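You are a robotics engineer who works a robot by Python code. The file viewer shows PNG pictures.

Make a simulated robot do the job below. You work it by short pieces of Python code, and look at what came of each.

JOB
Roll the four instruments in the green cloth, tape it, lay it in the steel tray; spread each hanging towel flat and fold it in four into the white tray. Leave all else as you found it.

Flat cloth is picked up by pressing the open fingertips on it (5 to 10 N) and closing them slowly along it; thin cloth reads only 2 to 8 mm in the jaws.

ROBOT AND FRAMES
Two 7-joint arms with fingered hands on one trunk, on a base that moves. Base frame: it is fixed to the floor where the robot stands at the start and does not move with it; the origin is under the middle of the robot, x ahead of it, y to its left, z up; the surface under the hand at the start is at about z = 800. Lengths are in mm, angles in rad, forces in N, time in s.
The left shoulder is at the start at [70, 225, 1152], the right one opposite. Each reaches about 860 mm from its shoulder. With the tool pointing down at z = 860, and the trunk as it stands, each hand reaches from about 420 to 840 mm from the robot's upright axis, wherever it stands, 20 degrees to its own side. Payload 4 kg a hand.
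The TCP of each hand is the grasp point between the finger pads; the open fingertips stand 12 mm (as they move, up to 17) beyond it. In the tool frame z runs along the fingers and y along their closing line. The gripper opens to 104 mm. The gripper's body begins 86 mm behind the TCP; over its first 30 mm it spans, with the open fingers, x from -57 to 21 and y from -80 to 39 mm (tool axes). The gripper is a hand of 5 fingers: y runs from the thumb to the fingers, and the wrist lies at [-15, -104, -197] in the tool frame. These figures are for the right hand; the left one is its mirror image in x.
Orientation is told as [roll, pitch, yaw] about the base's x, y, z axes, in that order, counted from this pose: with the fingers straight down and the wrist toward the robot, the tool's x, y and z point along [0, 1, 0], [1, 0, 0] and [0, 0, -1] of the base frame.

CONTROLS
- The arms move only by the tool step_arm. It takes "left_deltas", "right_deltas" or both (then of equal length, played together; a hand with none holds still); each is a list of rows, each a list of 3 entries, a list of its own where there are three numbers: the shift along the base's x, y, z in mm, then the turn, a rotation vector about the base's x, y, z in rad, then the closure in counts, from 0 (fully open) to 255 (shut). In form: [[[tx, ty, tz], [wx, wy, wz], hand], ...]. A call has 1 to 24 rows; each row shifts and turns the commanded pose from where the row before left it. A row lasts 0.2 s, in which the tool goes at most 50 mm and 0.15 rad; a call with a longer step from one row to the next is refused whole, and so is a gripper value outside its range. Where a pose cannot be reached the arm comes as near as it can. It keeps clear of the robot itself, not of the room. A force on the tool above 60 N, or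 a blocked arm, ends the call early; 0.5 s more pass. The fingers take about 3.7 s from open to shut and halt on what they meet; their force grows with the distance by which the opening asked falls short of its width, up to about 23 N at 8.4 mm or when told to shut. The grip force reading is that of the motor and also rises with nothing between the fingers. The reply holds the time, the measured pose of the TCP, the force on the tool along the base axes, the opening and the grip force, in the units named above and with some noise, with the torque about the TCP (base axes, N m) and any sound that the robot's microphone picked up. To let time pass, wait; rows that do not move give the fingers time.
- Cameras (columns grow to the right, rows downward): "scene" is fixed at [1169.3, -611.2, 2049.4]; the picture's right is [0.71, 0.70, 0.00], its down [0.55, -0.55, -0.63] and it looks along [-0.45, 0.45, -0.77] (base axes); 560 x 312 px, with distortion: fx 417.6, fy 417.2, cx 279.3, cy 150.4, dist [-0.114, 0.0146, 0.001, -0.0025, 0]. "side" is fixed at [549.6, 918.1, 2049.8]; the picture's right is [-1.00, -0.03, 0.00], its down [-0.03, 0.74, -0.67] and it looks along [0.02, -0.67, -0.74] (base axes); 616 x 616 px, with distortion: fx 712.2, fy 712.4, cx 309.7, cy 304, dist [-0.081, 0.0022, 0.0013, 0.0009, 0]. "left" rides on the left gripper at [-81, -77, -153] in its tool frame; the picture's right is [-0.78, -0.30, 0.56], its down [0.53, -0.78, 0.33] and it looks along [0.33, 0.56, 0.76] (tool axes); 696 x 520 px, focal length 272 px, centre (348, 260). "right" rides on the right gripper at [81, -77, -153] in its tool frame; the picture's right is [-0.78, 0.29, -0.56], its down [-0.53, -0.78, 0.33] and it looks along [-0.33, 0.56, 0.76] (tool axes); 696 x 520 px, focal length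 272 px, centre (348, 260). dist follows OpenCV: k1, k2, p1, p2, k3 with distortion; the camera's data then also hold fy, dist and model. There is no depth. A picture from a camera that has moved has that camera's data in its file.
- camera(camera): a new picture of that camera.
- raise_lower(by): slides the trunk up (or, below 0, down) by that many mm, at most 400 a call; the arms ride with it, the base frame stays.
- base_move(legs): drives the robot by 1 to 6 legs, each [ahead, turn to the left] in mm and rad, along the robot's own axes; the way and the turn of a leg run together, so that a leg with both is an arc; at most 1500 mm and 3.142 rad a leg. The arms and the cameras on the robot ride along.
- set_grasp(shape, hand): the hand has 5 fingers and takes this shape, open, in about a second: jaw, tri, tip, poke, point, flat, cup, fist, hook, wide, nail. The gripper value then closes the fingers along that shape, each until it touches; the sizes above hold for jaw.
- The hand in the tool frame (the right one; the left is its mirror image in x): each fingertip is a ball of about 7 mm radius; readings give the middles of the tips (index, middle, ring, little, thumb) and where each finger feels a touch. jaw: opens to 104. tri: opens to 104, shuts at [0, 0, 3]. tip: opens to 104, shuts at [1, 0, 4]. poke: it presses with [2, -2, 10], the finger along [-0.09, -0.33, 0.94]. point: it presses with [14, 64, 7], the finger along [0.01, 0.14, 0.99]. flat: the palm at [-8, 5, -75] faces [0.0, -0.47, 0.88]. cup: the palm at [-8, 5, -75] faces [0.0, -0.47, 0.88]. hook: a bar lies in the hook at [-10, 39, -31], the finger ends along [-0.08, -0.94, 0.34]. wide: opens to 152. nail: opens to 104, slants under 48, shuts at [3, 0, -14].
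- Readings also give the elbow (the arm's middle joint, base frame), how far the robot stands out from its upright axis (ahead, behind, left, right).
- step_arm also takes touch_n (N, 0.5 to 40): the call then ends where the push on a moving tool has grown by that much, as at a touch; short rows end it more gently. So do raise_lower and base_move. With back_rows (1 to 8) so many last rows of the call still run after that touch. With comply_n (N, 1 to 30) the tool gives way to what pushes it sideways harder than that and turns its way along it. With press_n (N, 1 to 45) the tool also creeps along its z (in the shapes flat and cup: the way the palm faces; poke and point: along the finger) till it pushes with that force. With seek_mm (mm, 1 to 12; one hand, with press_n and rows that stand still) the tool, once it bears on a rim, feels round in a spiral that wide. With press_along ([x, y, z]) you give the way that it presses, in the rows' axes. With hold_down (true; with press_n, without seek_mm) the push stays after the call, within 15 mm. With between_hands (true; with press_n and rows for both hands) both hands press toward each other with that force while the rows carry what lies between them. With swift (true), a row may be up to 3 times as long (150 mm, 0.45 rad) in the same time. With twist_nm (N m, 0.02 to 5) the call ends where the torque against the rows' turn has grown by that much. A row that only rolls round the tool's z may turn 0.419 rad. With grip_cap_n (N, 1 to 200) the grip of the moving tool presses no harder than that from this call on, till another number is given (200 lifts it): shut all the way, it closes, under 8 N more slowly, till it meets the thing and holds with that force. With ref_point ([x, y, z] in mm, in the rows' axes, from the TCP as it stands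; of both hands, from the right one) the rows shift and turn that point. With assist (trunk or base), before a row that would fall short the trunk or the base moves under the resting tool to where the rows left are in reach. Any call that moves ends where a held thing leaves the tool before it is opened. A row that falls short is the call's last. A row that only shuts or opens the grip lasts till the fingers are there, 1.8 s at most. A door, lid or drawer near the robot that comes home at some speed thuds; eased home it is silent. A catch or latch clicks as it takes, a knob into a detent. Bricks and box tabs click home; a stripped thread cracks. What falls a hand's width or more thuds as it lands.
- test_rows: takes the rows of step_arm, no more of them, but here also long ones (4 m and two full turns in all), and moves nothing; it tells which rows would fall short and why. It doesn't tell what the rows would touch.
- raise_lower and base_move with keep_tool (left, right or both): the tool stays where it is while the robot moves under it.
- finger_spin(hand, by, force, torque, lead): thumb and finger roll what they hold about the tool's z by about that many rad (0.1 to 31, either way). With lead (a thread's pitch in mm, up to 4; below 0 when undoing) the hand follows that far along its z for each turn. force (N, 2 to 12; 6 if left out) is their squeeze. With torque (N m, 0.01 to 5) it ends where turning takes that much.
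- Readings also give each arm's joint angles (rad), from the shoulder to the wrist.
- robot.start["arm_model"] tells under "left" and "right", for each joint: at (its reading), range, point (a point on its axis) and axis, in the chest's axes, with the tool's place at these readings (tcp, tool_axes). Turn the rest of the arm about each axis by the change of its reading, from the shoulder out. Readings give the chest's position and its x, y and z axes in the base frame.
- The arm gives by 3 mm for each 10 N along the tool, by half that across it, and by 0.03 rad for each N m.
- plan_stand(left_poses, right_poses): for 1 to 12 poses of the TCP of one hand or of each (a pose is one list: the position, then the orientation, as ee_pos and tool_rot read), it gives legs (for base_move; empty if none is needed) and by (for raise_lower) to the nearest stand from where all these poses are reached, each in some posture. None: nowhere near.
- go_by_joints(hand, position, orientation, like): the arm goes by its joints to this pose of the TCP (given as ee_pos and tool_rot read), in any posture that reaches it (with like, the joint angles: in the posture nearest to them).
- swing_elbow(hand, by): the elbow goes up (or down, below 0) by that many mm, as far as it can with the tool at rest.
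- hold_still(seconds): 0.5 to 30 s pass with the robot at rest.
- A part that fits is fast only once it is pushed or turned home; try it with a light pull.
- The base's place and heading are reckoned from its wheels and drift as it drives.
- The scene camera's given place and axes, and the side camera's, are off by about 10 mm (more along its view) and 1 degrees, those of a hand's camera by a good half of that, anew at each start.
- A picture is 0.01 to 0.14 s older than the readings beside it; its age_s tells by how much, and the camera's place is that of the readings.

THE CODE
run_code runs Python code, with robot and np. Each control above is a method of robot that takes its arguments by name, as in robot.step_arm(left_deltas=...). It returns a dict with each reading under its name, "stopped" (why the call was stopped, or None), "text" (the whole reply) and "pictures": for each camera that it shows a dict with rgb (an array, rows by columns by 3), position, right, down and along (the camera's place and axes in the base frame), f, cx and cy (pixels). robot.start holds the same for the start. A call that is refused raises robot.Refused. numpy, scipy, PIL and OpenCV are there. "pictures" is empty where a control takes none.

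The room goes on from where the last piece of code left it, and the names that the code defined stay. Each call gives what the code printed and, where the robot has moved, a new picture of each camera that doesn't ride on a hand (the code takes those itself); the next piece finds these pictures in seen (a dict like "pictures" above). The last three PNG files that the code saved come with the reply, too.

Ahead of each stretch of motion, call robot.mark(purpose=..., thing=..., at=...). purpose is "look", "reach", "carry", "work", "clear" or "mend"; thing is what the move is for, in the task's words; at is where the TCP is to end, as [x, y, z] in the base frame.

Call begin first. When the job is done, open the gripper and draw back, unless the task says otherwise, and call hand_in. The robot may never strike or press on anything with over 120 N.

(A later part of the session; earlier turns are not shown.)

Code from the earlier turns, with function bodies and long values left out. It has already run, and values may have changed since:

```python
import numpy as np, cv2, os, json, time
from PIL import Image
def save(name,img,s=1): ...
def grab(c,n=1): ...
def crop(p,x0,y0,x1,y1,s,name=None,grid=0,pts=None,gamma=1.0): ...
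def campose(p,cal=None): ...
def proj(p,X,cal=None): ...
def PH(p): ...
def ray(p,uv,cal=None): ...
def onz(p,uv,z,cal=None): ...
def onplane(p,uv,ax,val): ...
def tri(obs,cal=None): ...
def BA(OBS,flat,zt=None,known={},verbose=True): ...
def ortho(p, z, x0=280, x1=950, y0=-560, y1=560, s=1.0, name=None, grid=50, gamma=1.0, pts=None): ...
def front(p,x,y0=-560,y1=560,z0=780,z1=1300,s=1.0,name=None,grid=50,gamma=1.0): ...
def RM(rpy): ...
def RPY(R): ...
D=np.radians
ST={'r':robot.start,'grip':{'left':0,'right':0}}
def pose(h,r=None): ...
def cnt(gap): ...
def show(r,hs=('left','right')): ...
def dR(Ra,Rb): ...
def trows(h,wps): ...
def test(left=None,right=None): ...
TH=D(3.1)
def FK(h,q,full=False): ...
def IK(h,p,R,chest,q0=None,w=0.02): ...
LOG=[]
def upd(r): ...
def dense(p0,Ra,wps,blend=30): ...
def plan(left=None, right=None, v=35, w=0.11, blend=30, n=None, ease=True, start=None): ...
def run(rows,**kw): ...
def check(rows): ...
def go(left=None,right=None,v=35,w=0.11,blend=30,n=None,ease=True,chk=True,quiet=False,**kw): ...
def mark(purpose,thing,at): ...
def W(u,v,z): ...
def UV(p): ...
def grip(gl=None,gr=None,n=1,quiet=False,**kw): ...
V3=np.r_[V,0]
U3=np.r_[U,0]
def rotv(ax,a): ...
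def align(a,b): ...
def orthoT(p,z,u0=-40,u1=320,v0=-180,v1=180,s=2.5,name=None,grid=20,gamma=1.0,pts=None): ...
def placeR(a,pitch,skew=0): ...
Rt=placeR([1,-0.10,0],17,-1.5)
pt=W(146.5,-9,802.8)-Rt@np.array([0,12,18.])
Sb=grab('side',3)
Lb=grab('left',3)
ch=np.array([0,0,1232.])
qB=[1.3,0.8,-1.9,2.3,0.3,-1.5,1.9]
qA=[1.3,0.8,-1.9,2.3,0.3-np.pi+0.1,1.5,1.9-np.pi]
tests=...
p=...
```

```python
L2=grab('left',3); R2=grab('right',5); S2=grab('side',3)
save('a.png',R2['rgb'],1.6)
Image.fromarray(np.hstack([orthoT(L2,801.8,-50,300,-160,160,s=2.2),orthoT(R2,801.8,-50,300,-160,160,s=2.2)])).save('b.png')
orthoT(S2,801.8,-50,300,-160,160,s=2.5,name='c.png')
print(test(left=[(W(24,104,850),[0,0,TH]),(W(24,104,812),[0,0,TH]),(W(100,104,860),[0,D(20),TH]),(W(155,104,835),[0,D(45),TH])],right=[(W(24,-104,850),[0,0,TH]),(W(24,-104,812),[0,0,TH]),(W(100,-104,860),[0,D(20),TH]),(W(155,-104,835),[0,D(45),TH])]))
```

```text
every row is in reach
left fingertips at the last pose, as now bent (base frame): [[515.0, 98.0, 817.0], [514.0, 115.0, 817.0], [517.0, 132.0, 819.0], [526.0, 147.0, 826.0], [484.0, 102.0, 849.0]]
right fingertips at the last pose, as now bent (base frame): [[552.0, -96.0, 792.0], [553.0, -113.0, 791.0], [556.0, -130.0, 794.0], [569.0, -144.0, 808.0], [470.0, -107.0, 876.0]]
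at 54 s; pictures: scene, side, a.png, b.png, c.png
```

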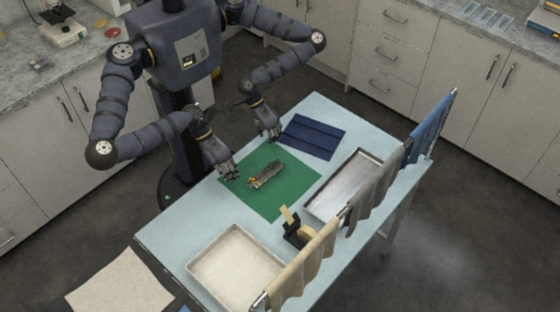

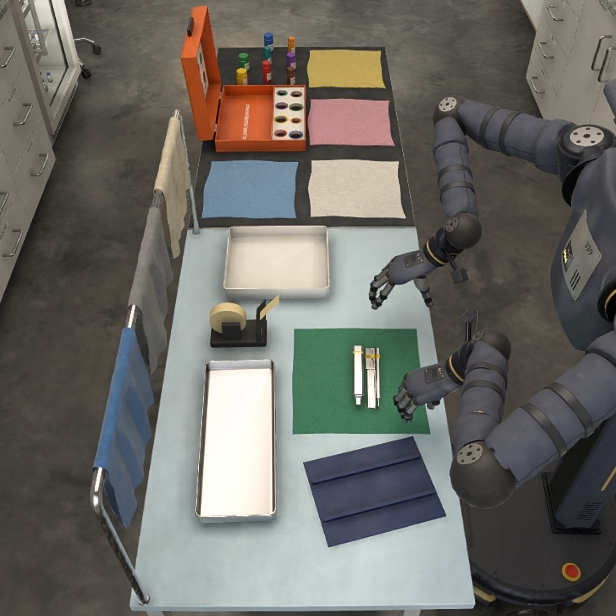

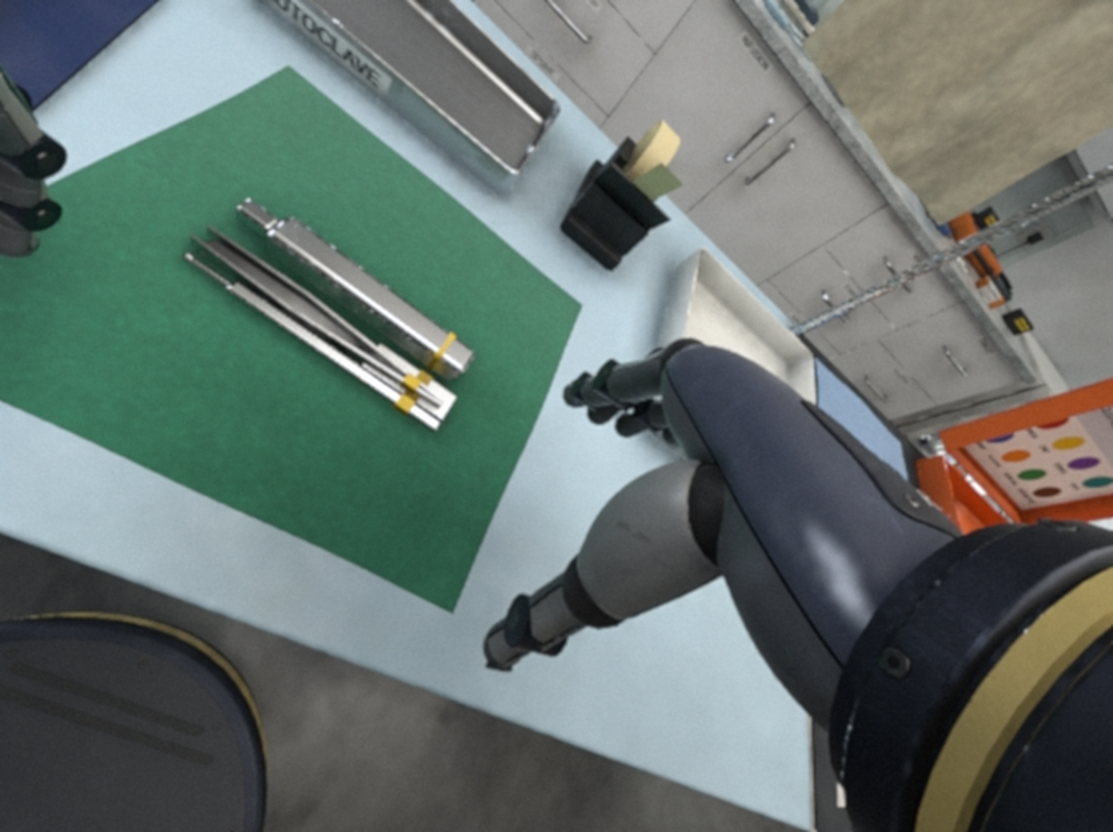

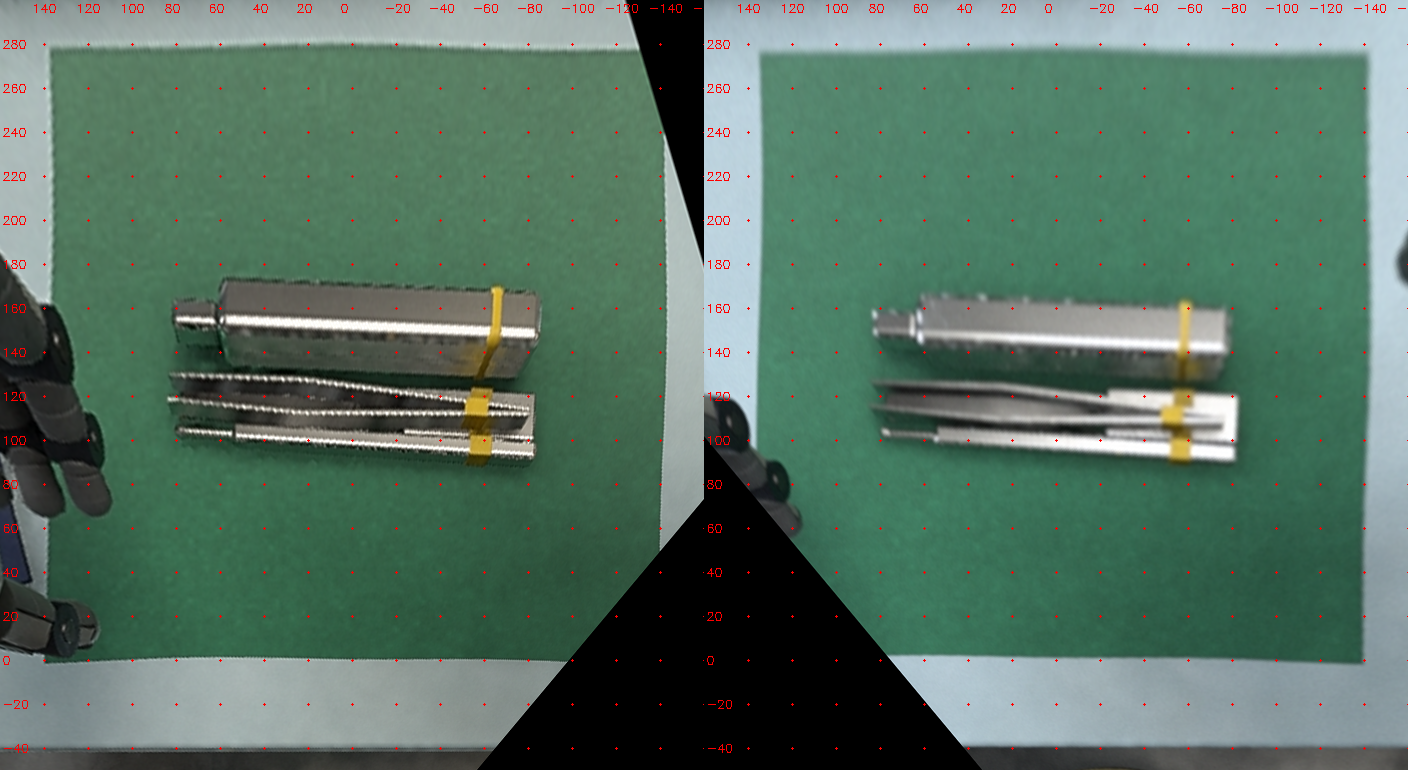

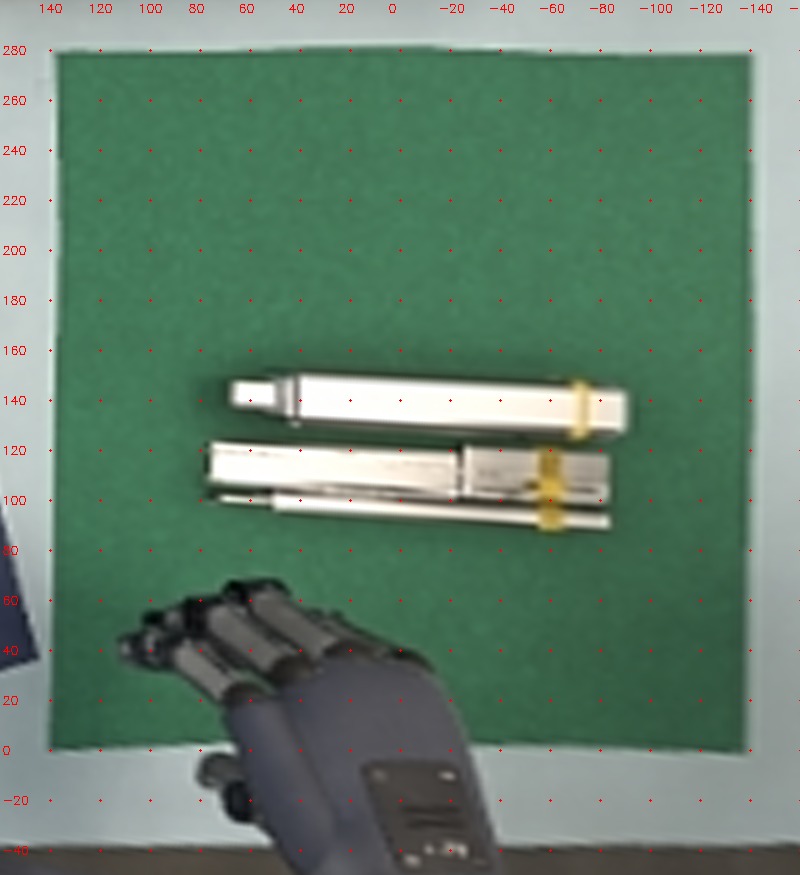

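```python
mark('reach','green cloth near edge',W(26,104,812))
r=go(left=[(W(26,104,838),[0,0,TH],30),(W(26,104,816.5),[0,0,TH],30)],right=[(W(27,-104,845),[0,0,TH],30),(W(26,-104,816.5),[0,0,TH],30)],n=13)
def pinch(hs,g0,shift=(0,0,0),press=6,step=4,pre=3,post=2,cap=200):
    gs=list(np.arange(g0-step,0,-step))+[0]
    rows={}
    for h in hs:
        sh=np.array(shift[h] if isinstance(shift,dict) else shift,float)/len(gs)
        rows[h]=[[[0,0,0],[0,0,0],ST['grip'][h]]]*pre+[[sh.tolist(),[0,0,0],cnt(g)] for g in gs]+[[[0,0,0],[0,0,0],255]]*post
    r=run(rows,press_n=press,grip_cap_n=cap); show(r,hs); return r
mark('work','green cloth near edge',W(38,104,812))
r=pinch(['left','right'],30,shift=U3*12)
def both(name='a.png',g=0.7,n=2,box=(230,150,520,420),s=2.3):
    a=grab('left',n); b=grab('right',n+1)
    x0,y0,x1,y1=box
    Image.fromarray(np.hstack([crop(a,x0,y0,x1,y1,s,gamma=g),crop(b,696-x1,y0,696-x0,y1,s,gamma=g)])).save(name); return a,b
a,b=both()
```

```text
t 56.6 stopped: None
  left [373.3  96.4 815.9] rpy [-0.1 -0.1  3.3] F [-2.1  0.2  1.1] gap 28.8 gf 0.0
  right [ 384.7 -111.6  816.7] rpy [-0.4  0.2  3.2] F [ 0.5 -0.3  2.5] gap 30.6 gf 0.1
   left joints allow a turn about the tool's z of [1.396, -1.222]
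   right joints allow a turn about the tool's z of [1.396, -1.222]
t 59.7 stopped: None
  left [385.3  95.9 811.4] rpy [-0.3 -0.3  3.2] F [-2.5  0.3  6. ] gap 5.4 gf 23.7
  right [ 396.  -111.2  812.3] rpy [-0.3  0.1  3.2] F [ 1.4 -1.8  3.6] gap 0.0 gf 23.0
   left_mean force [-2.05, -0.27, 5.73]
   right_mean force [1.42, -1.43, 2.58]
   left joints allow a turn about the tool's z of [1.396, -1.222]
   right joints allow a turn about the tool's z of [1.396, -1.222]
at 60 s; pictures: scene, side, a.png
```

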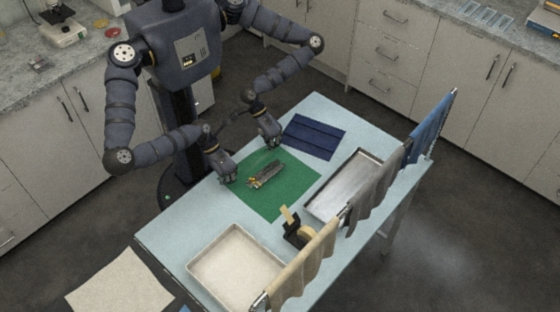

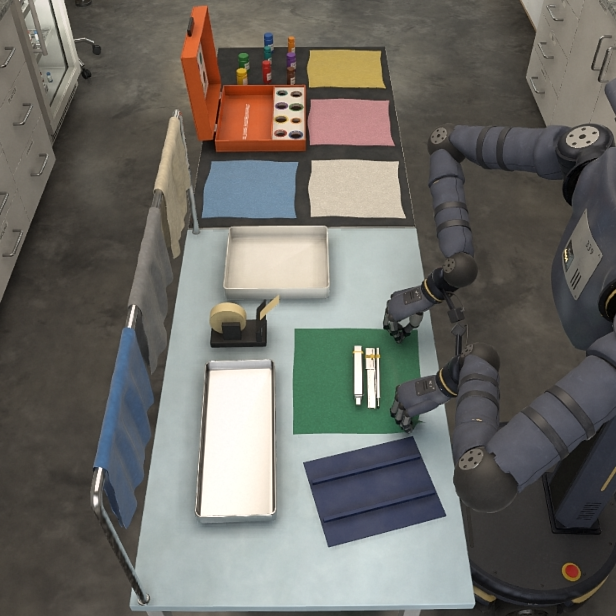

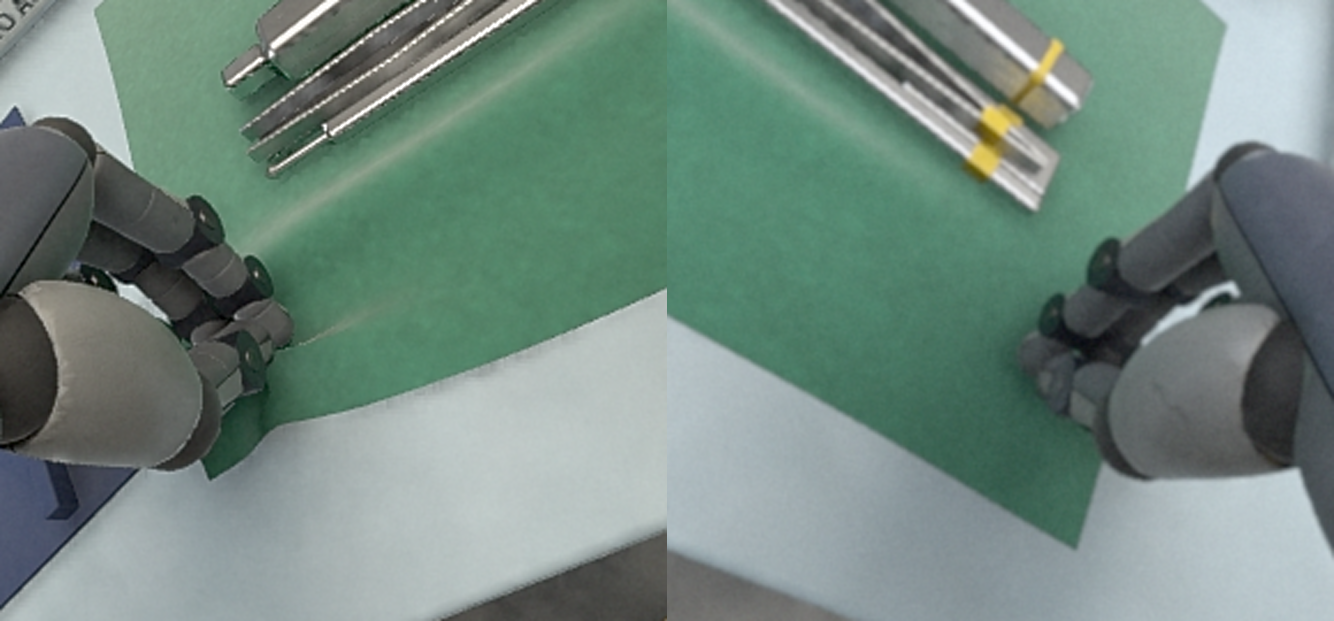

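```python
print(ST['r']['text'][:900]); print(ST['r']['right_fingertips'])
crop(a,280,240,420,370,8,'a.png',10,gamma=0.6)
S2=grab('side',3); crop(S2,360,300,450,450,6,'b.png',10,gamma=0.7)
crop(b,330,260,450,400,7,'c.png',10,gamma=0.6)
```

```text
time_s: 59.7
left_ee_pos: [385.3, 95.9, 811.4]
left_tool_rot: [-0.005, -0.005, 0.056]
left_contact_force: [-2.5, 0.3, 6.0]
left_mean force: [-2.05, -0.27, 5.73]
left_moment: [-0.02, -0.45, -0.09]
left_finger_gap: 5.4
left_finger_force: 23.7
left_shape: jaw
left_fingertips: [[-5.3, 8.6, 2.7], [10.7, 7.0, 2.9], [28.2, 6.4, 0.3], [42.0, 7.6, -11.2], [0.1, 5.2, -3.1]]
left_joint angles: [1.127, 0.609, -1.979, 2.19, 0.232, -1.494, 1.934]
left_elbow: [321.0, 399.0, 1104.0]
right_ee_pos: [396.0, -111.2, 812.3]
right_tool_rot: [-0.005, 0.002, 0.056]
right_contact_force: [1.4, -1.8, 3.6]
right_mean force: [1.42, -1.43, 2.58]
right_moment: [0.24, 0.21, 0.01]
right_finger_gap: 0.0
right_finger_force: 23.0
right_shape: jaw
right_fingertips: [[8.2, 3.4, 4.0], [-10.7, 2.8, 2.8], [-27.0, 0.3, 0.6], [-43.1, 0.5, -11.8], [-0.3, 0.4, 1.1]]
right_joint angles: [1.121, 0.703, -1.943, 2.19, 0.218, -1.365, 1.
[[8.2, 3.4, 4.0], [-10.7, 2.8, 2.8], [-27.0, 0.3, 0.6], [-43.1, 0.5, -11.8], [-0.3, 0.4, 1.1]]
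at 60 s; pictures: a.png, b.png, c.png
```

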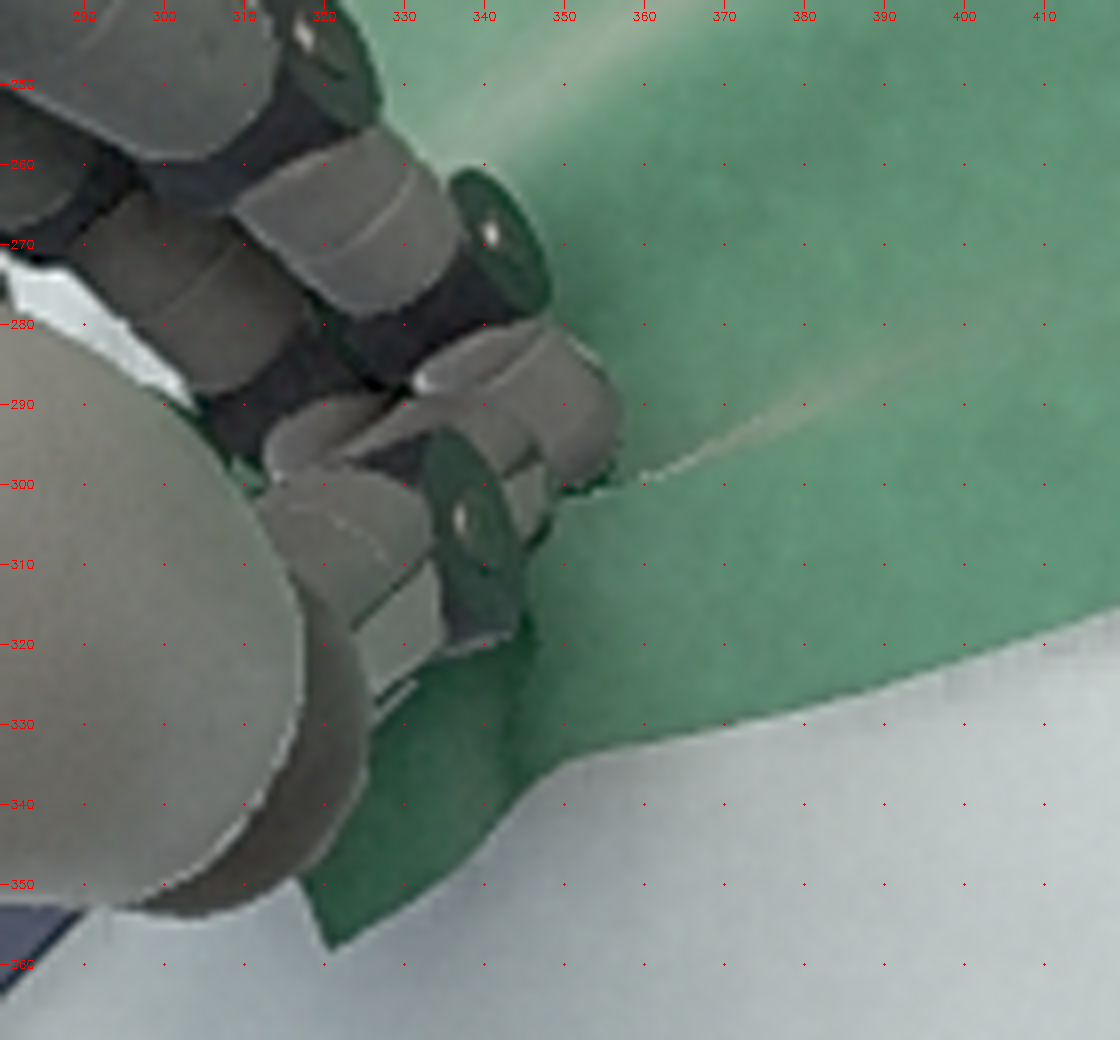

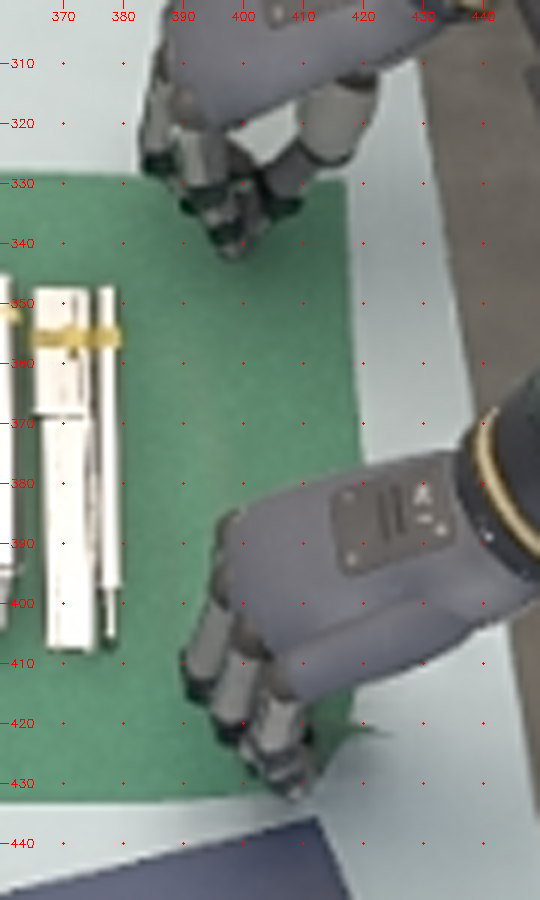

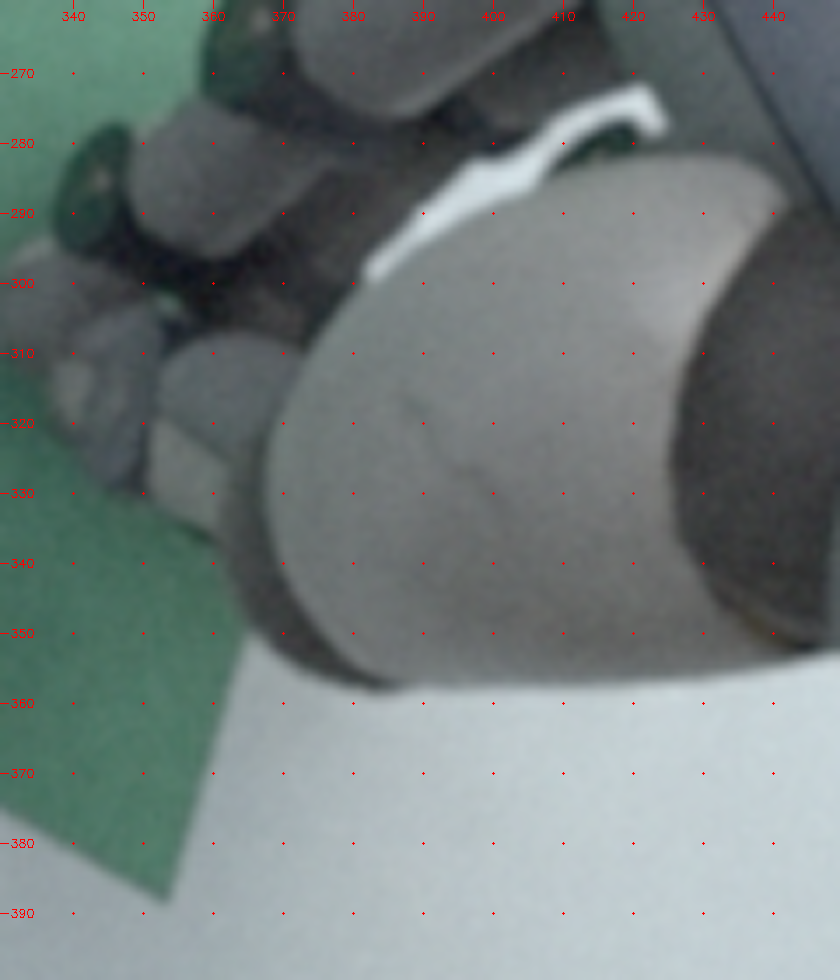

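```python
mark('mend','green cloth near edge',W(29,-104,812))
r=go(right=[(W(36,-104,820),[0,0,TH],34),(W(29,-104,818),[0,0,TH],34),(W(29,-104,815),[0,0,TH],34)],n=7,blend=3,ease=False)
r=run({'right':[[[0,0,0],[0,0,0],cnt(34)]]*5},press_n=8); show(r,['right']); print(r['right_fingertips'])
b=grab('right',3); crop(b,250,240,450,420,5,'c.png',10,gamma=0.6)
```

```text
t 61.8 stopped: None
  right [ 387.8 -111.4  813.9] rpy [ 0.  -0.3  3.2] F [ 1.9 -0.6  1. ] gap 30.4 gf 0.1
   right joints allow a turn about the tool's z of [1.396, -1.222]
t 62.9 stopped: None
  right [ 388.2 -110.2  812.3] rpy [ 0.1 -0.3  3.2] F [ 1.2 -0.7  7.1] gap 33.6 gf 0.0
   left_mean force [-2.09, -0.14, 6.64]
   right_mean force [1.28, -0.98, 6.0]
   right_touch [None, None, None, None, [2.8, -28.0, 12.5]]
   right joints allow a turn about the tool's z of [1.396, -1.222]
[[6.6, 23.6, 3.9], [-10.6, 23.8, 4.0], [-27.7, 24.1, -0.1], [-42.4, 26.3, -12.9], [0.8, -25.0, 3.7]]
at 63 s; pictures: scene, side, c.png
```

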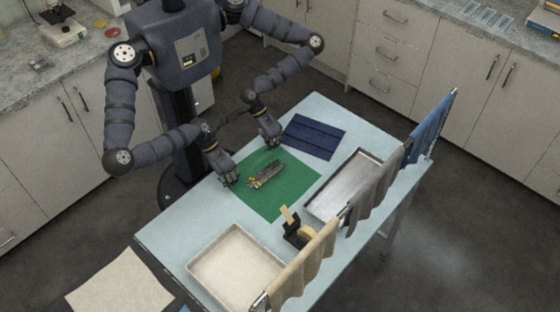

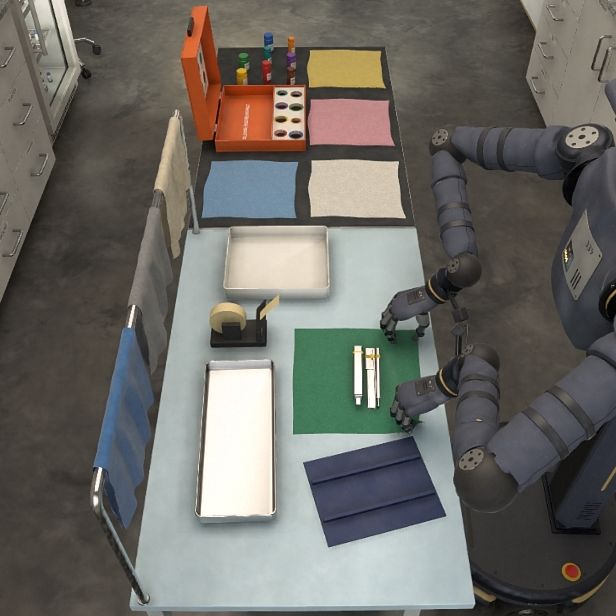

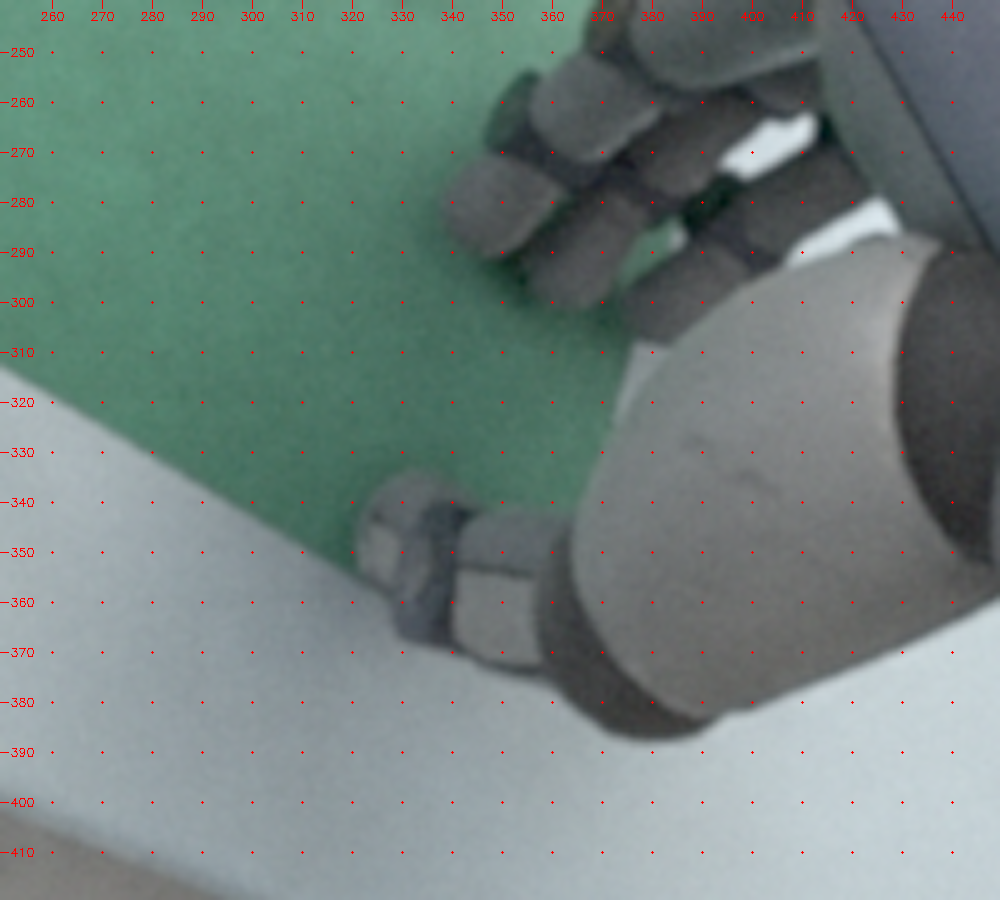

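```python
rows=[[(U3*1.5).tolist(),(V3*D(1.2)).tolist(),cnt(34)]]*2+[[[0,0,0],[0,0,0],cnt(34)]]*2
gs=list(range(cnt(34)+8,255,8))+[255]
rows+=[[(U3*0.7).tolist(),[0,0,0],g] for g in gs]+[[[0,0,0],[0,0,0],255]]*2
r=run({'right':rows},press_n=9); show(r,['right']); print(r['right_fingertips'])
b=grab('right',3); crop(b,230,240,450,420,5,'c.png',10,gamma=0.6)
S2=grab('side',3); crop(S2,360,300,450,450,6,'b.png',10,gamma=0.7)
```

```text
t 67.0 stopped: stopped in row 17 (right hand): the held thing left the tool; the commanded pose is now the measured one
  right [ 400.  -108.5  812.4] rpy [0.5 2.  3.3] F [ 1.6 -2.2  5.3] gap 0.0 gf 0.0
   left_mean force [-0.87, 0.72, 4.87]
   right_mean force [0.04, -0.93, 11.07]
   right joints allow a turn about the tool's z of [1.571, -1.222]
   stopped in row 17 (right hand) the held thing left the tool; the commanded pose is now the measured one
[[6.0, 4.9, 4.0], [-11.3, 4.0, 4.2], [-28.1, 0.3, 0.2], [-42.9, 1.9, -11.2], [-1.2, -4.7, 2.3]]
at 68 s; pictures: scene, side, c.png, b.png
```

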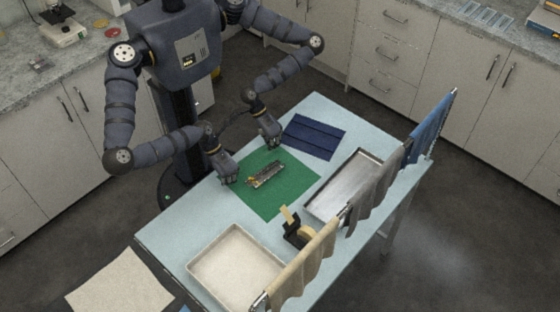

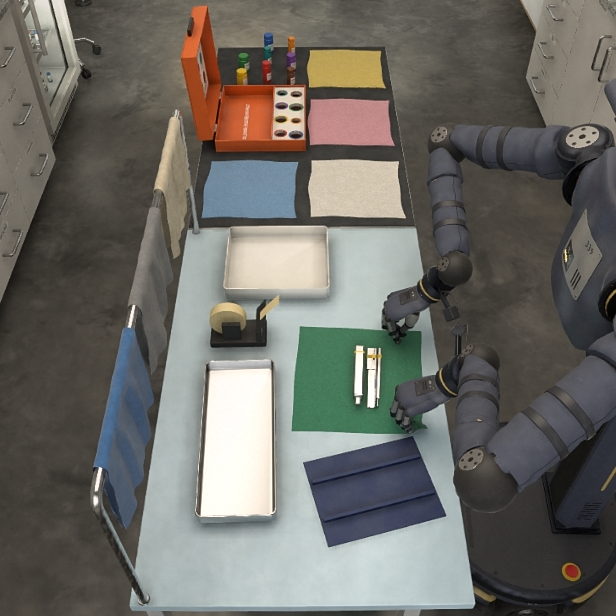

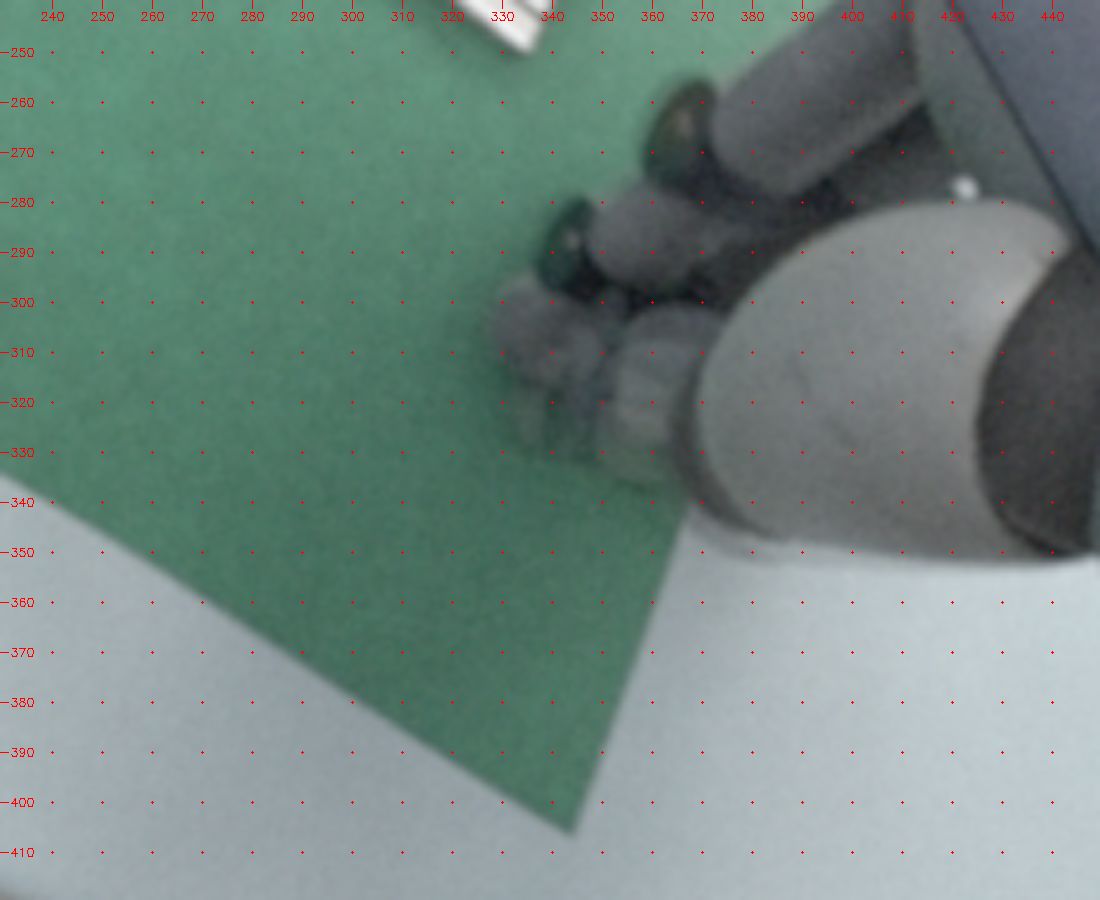

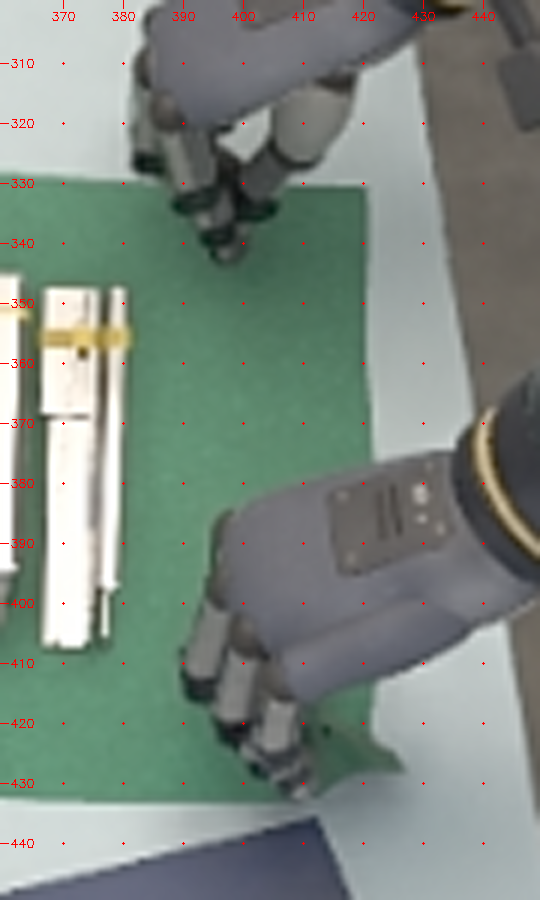

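```python
a=grab('left',6); b=grab('right',6); S2=grab('side',6); C2=grab('scene',6)
save('a.png',a['rgb'],1.7)
im=np.hstack([orthoT(a,801.8,-50,300,-160,160,s=2.2),orthoT(b,801.8,-50,300,-160,160,s=2.2)]); Image.fromarray(im).save('b.png')
crop(C2,205,120,335,235,8,'c.png',10,gamma=0.8)
r=upd(robot.camera(camera='left')); show(r)
```

```text
Traceback (most recent call last):
  File "code33", line 6, in <module>
    r=upd(robot.camera(camera='left')); show(r)
                                        ~~~~^^^
  File "code7", line 11, in show
    print('t',r['time_s'],'stopped:',r['stopped'])
              ~^^^^^^^^^^
KeyError: 'time_s'
at 68 s; pictures: a.png, b.png, c.png
```

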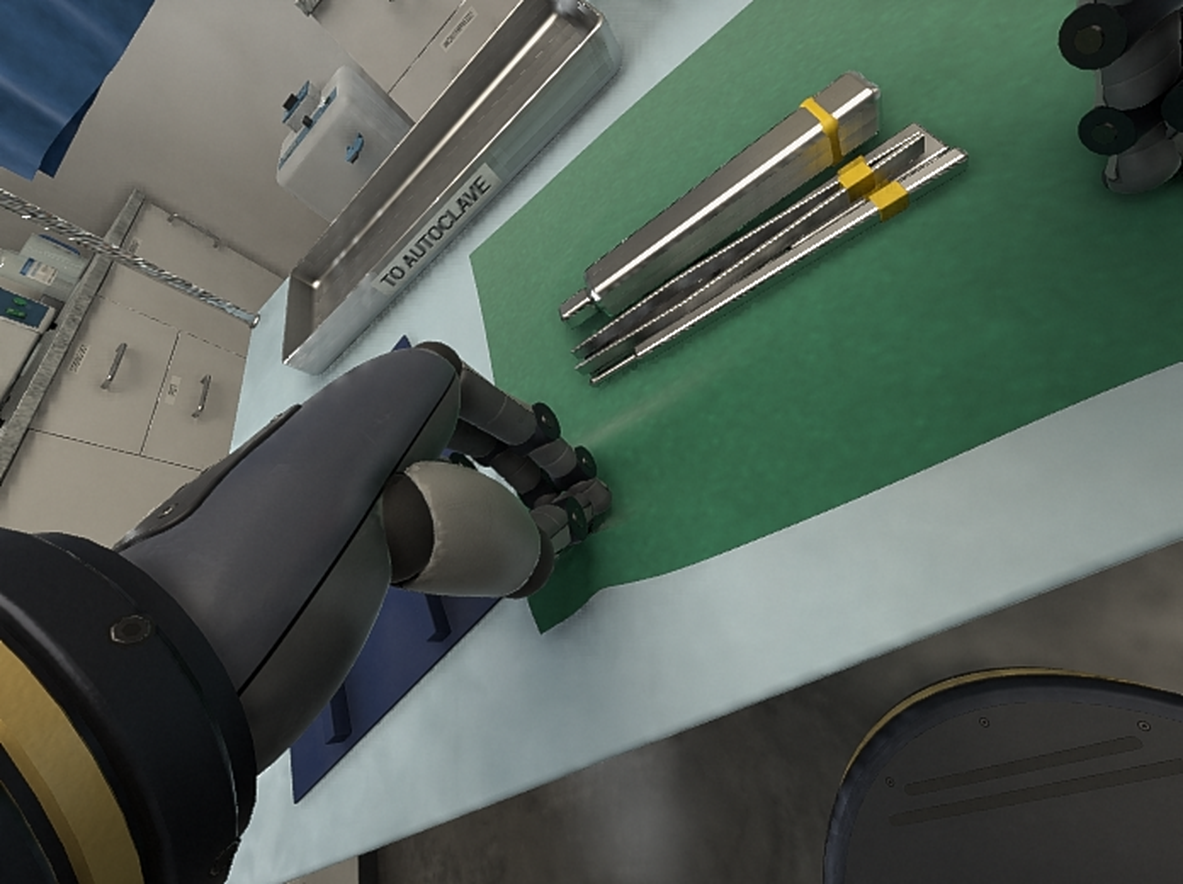

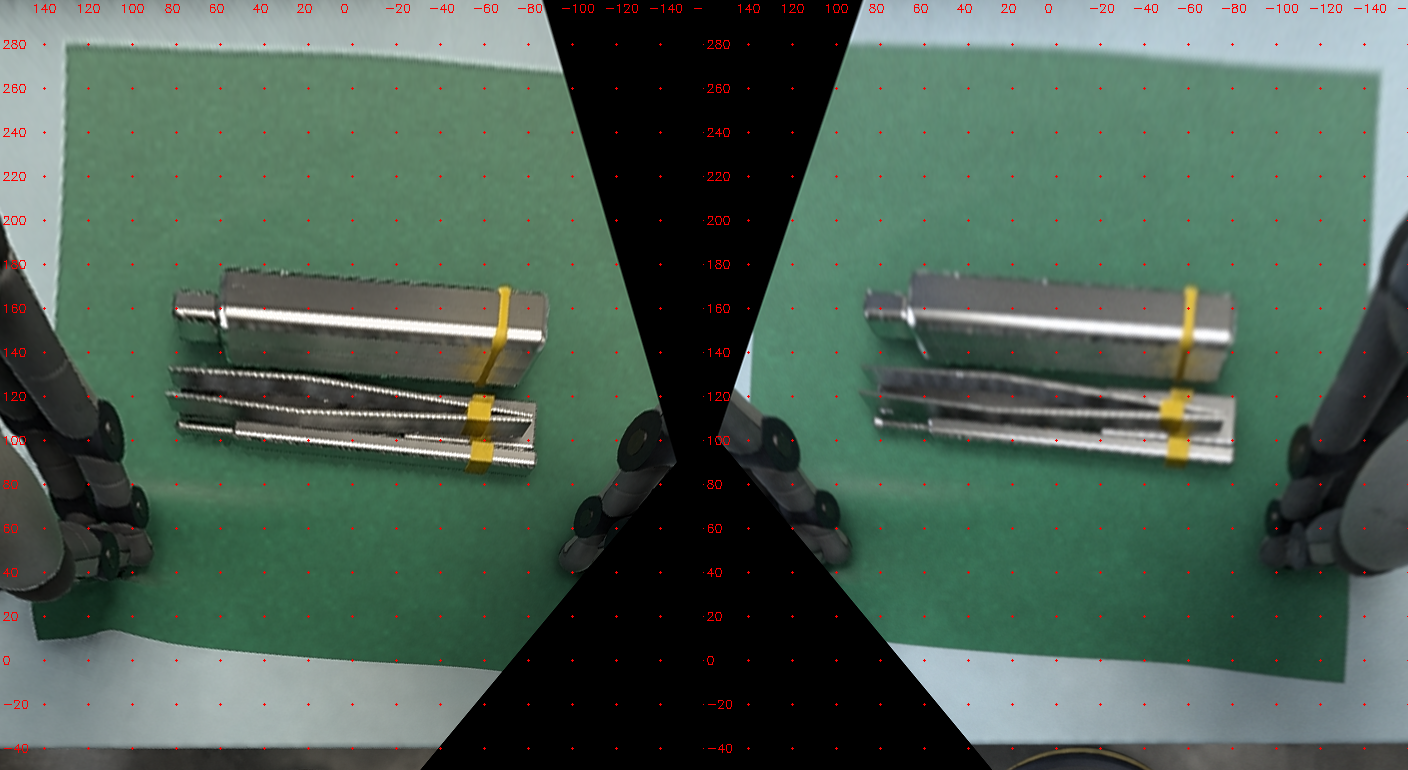

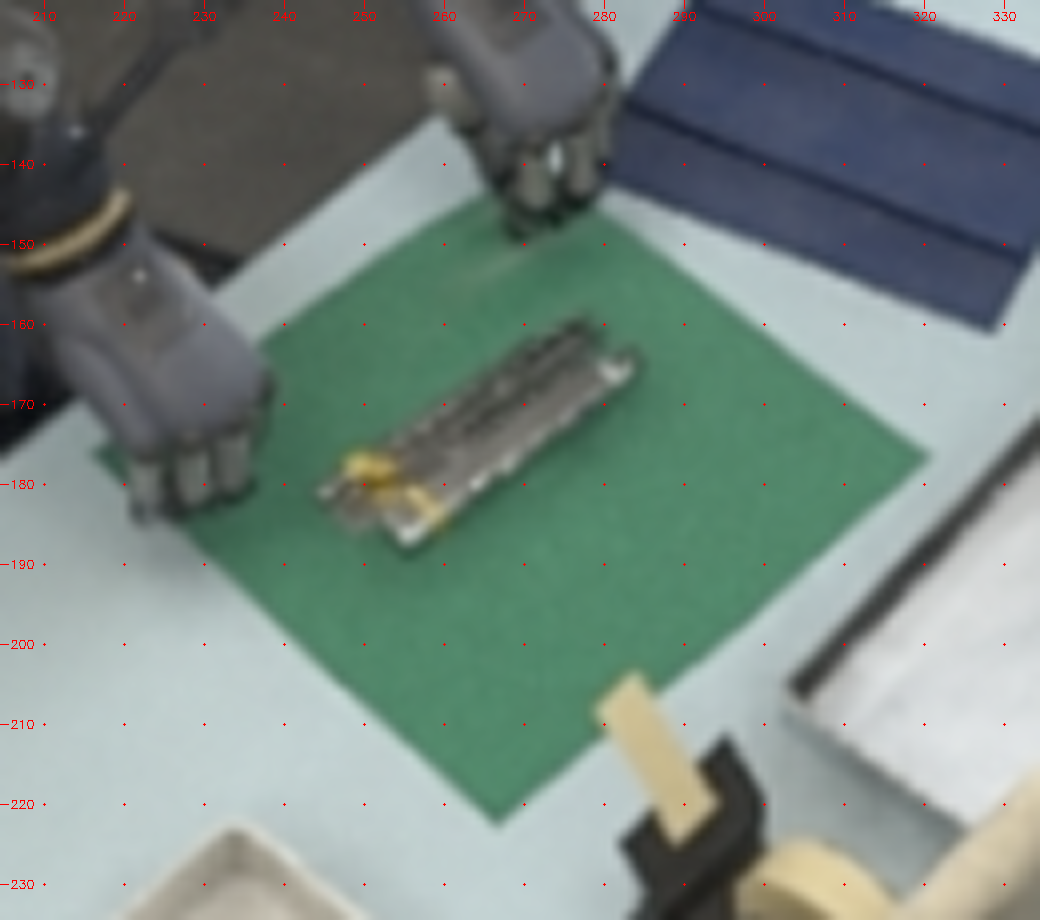

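```python
LOG.pop(); ST['r']=LOG[-1]
mark('work','green cloth near edge',W(42,104,835))
r=go(left=[(W(39,104,820),[0,0,TH]),(W(43,104,834),[0,0,TH])],right=[(W(40,-101,821),[0,D(1),TH],56),(W(34,-101,821),[0,D(1),TH],56)],n=7,blend=3)
a=grab('left',3); b=grab('right',4); S2=grab('side',3)
crop(a,230,150,620,450,2.8,'a.png',gamma=0.7)
crop(b,0,100,450,450,2.4,'b.png',gamma=0.7)
crop(S2,330,300,450,450,6,'c.png',10,gamma=0.7); print(r['left_fingertips'])
```

```text
t 70.2 stopped: None
  left [390.9  96.8 833.3] rpy [ 0.1 -0.1  3.3] F [-1.5  0.6  0.2] gap 0.0 gf 0.1
  right [ 392.2 -109.   818.6] rpy [-0.2  1.6  3.3] F [ 3.2 -1.8 -0.6] gap 56.8 gf 0.1
   left joints allow a turn about the tool's z of [1.396, -1.222]
   right joints allow a turn about the tool's z of [1.396, -1.222]
[[-6.5, 4.4, 5.2], [11.2, 3.4, 4.4], [27.7, 4.3, 1.2], [42.5, 4.8, -11.7], [1.3, -7.6, 1.6]]
at 70 s; pictures: scene, side, a.png, b.png, c.png
```

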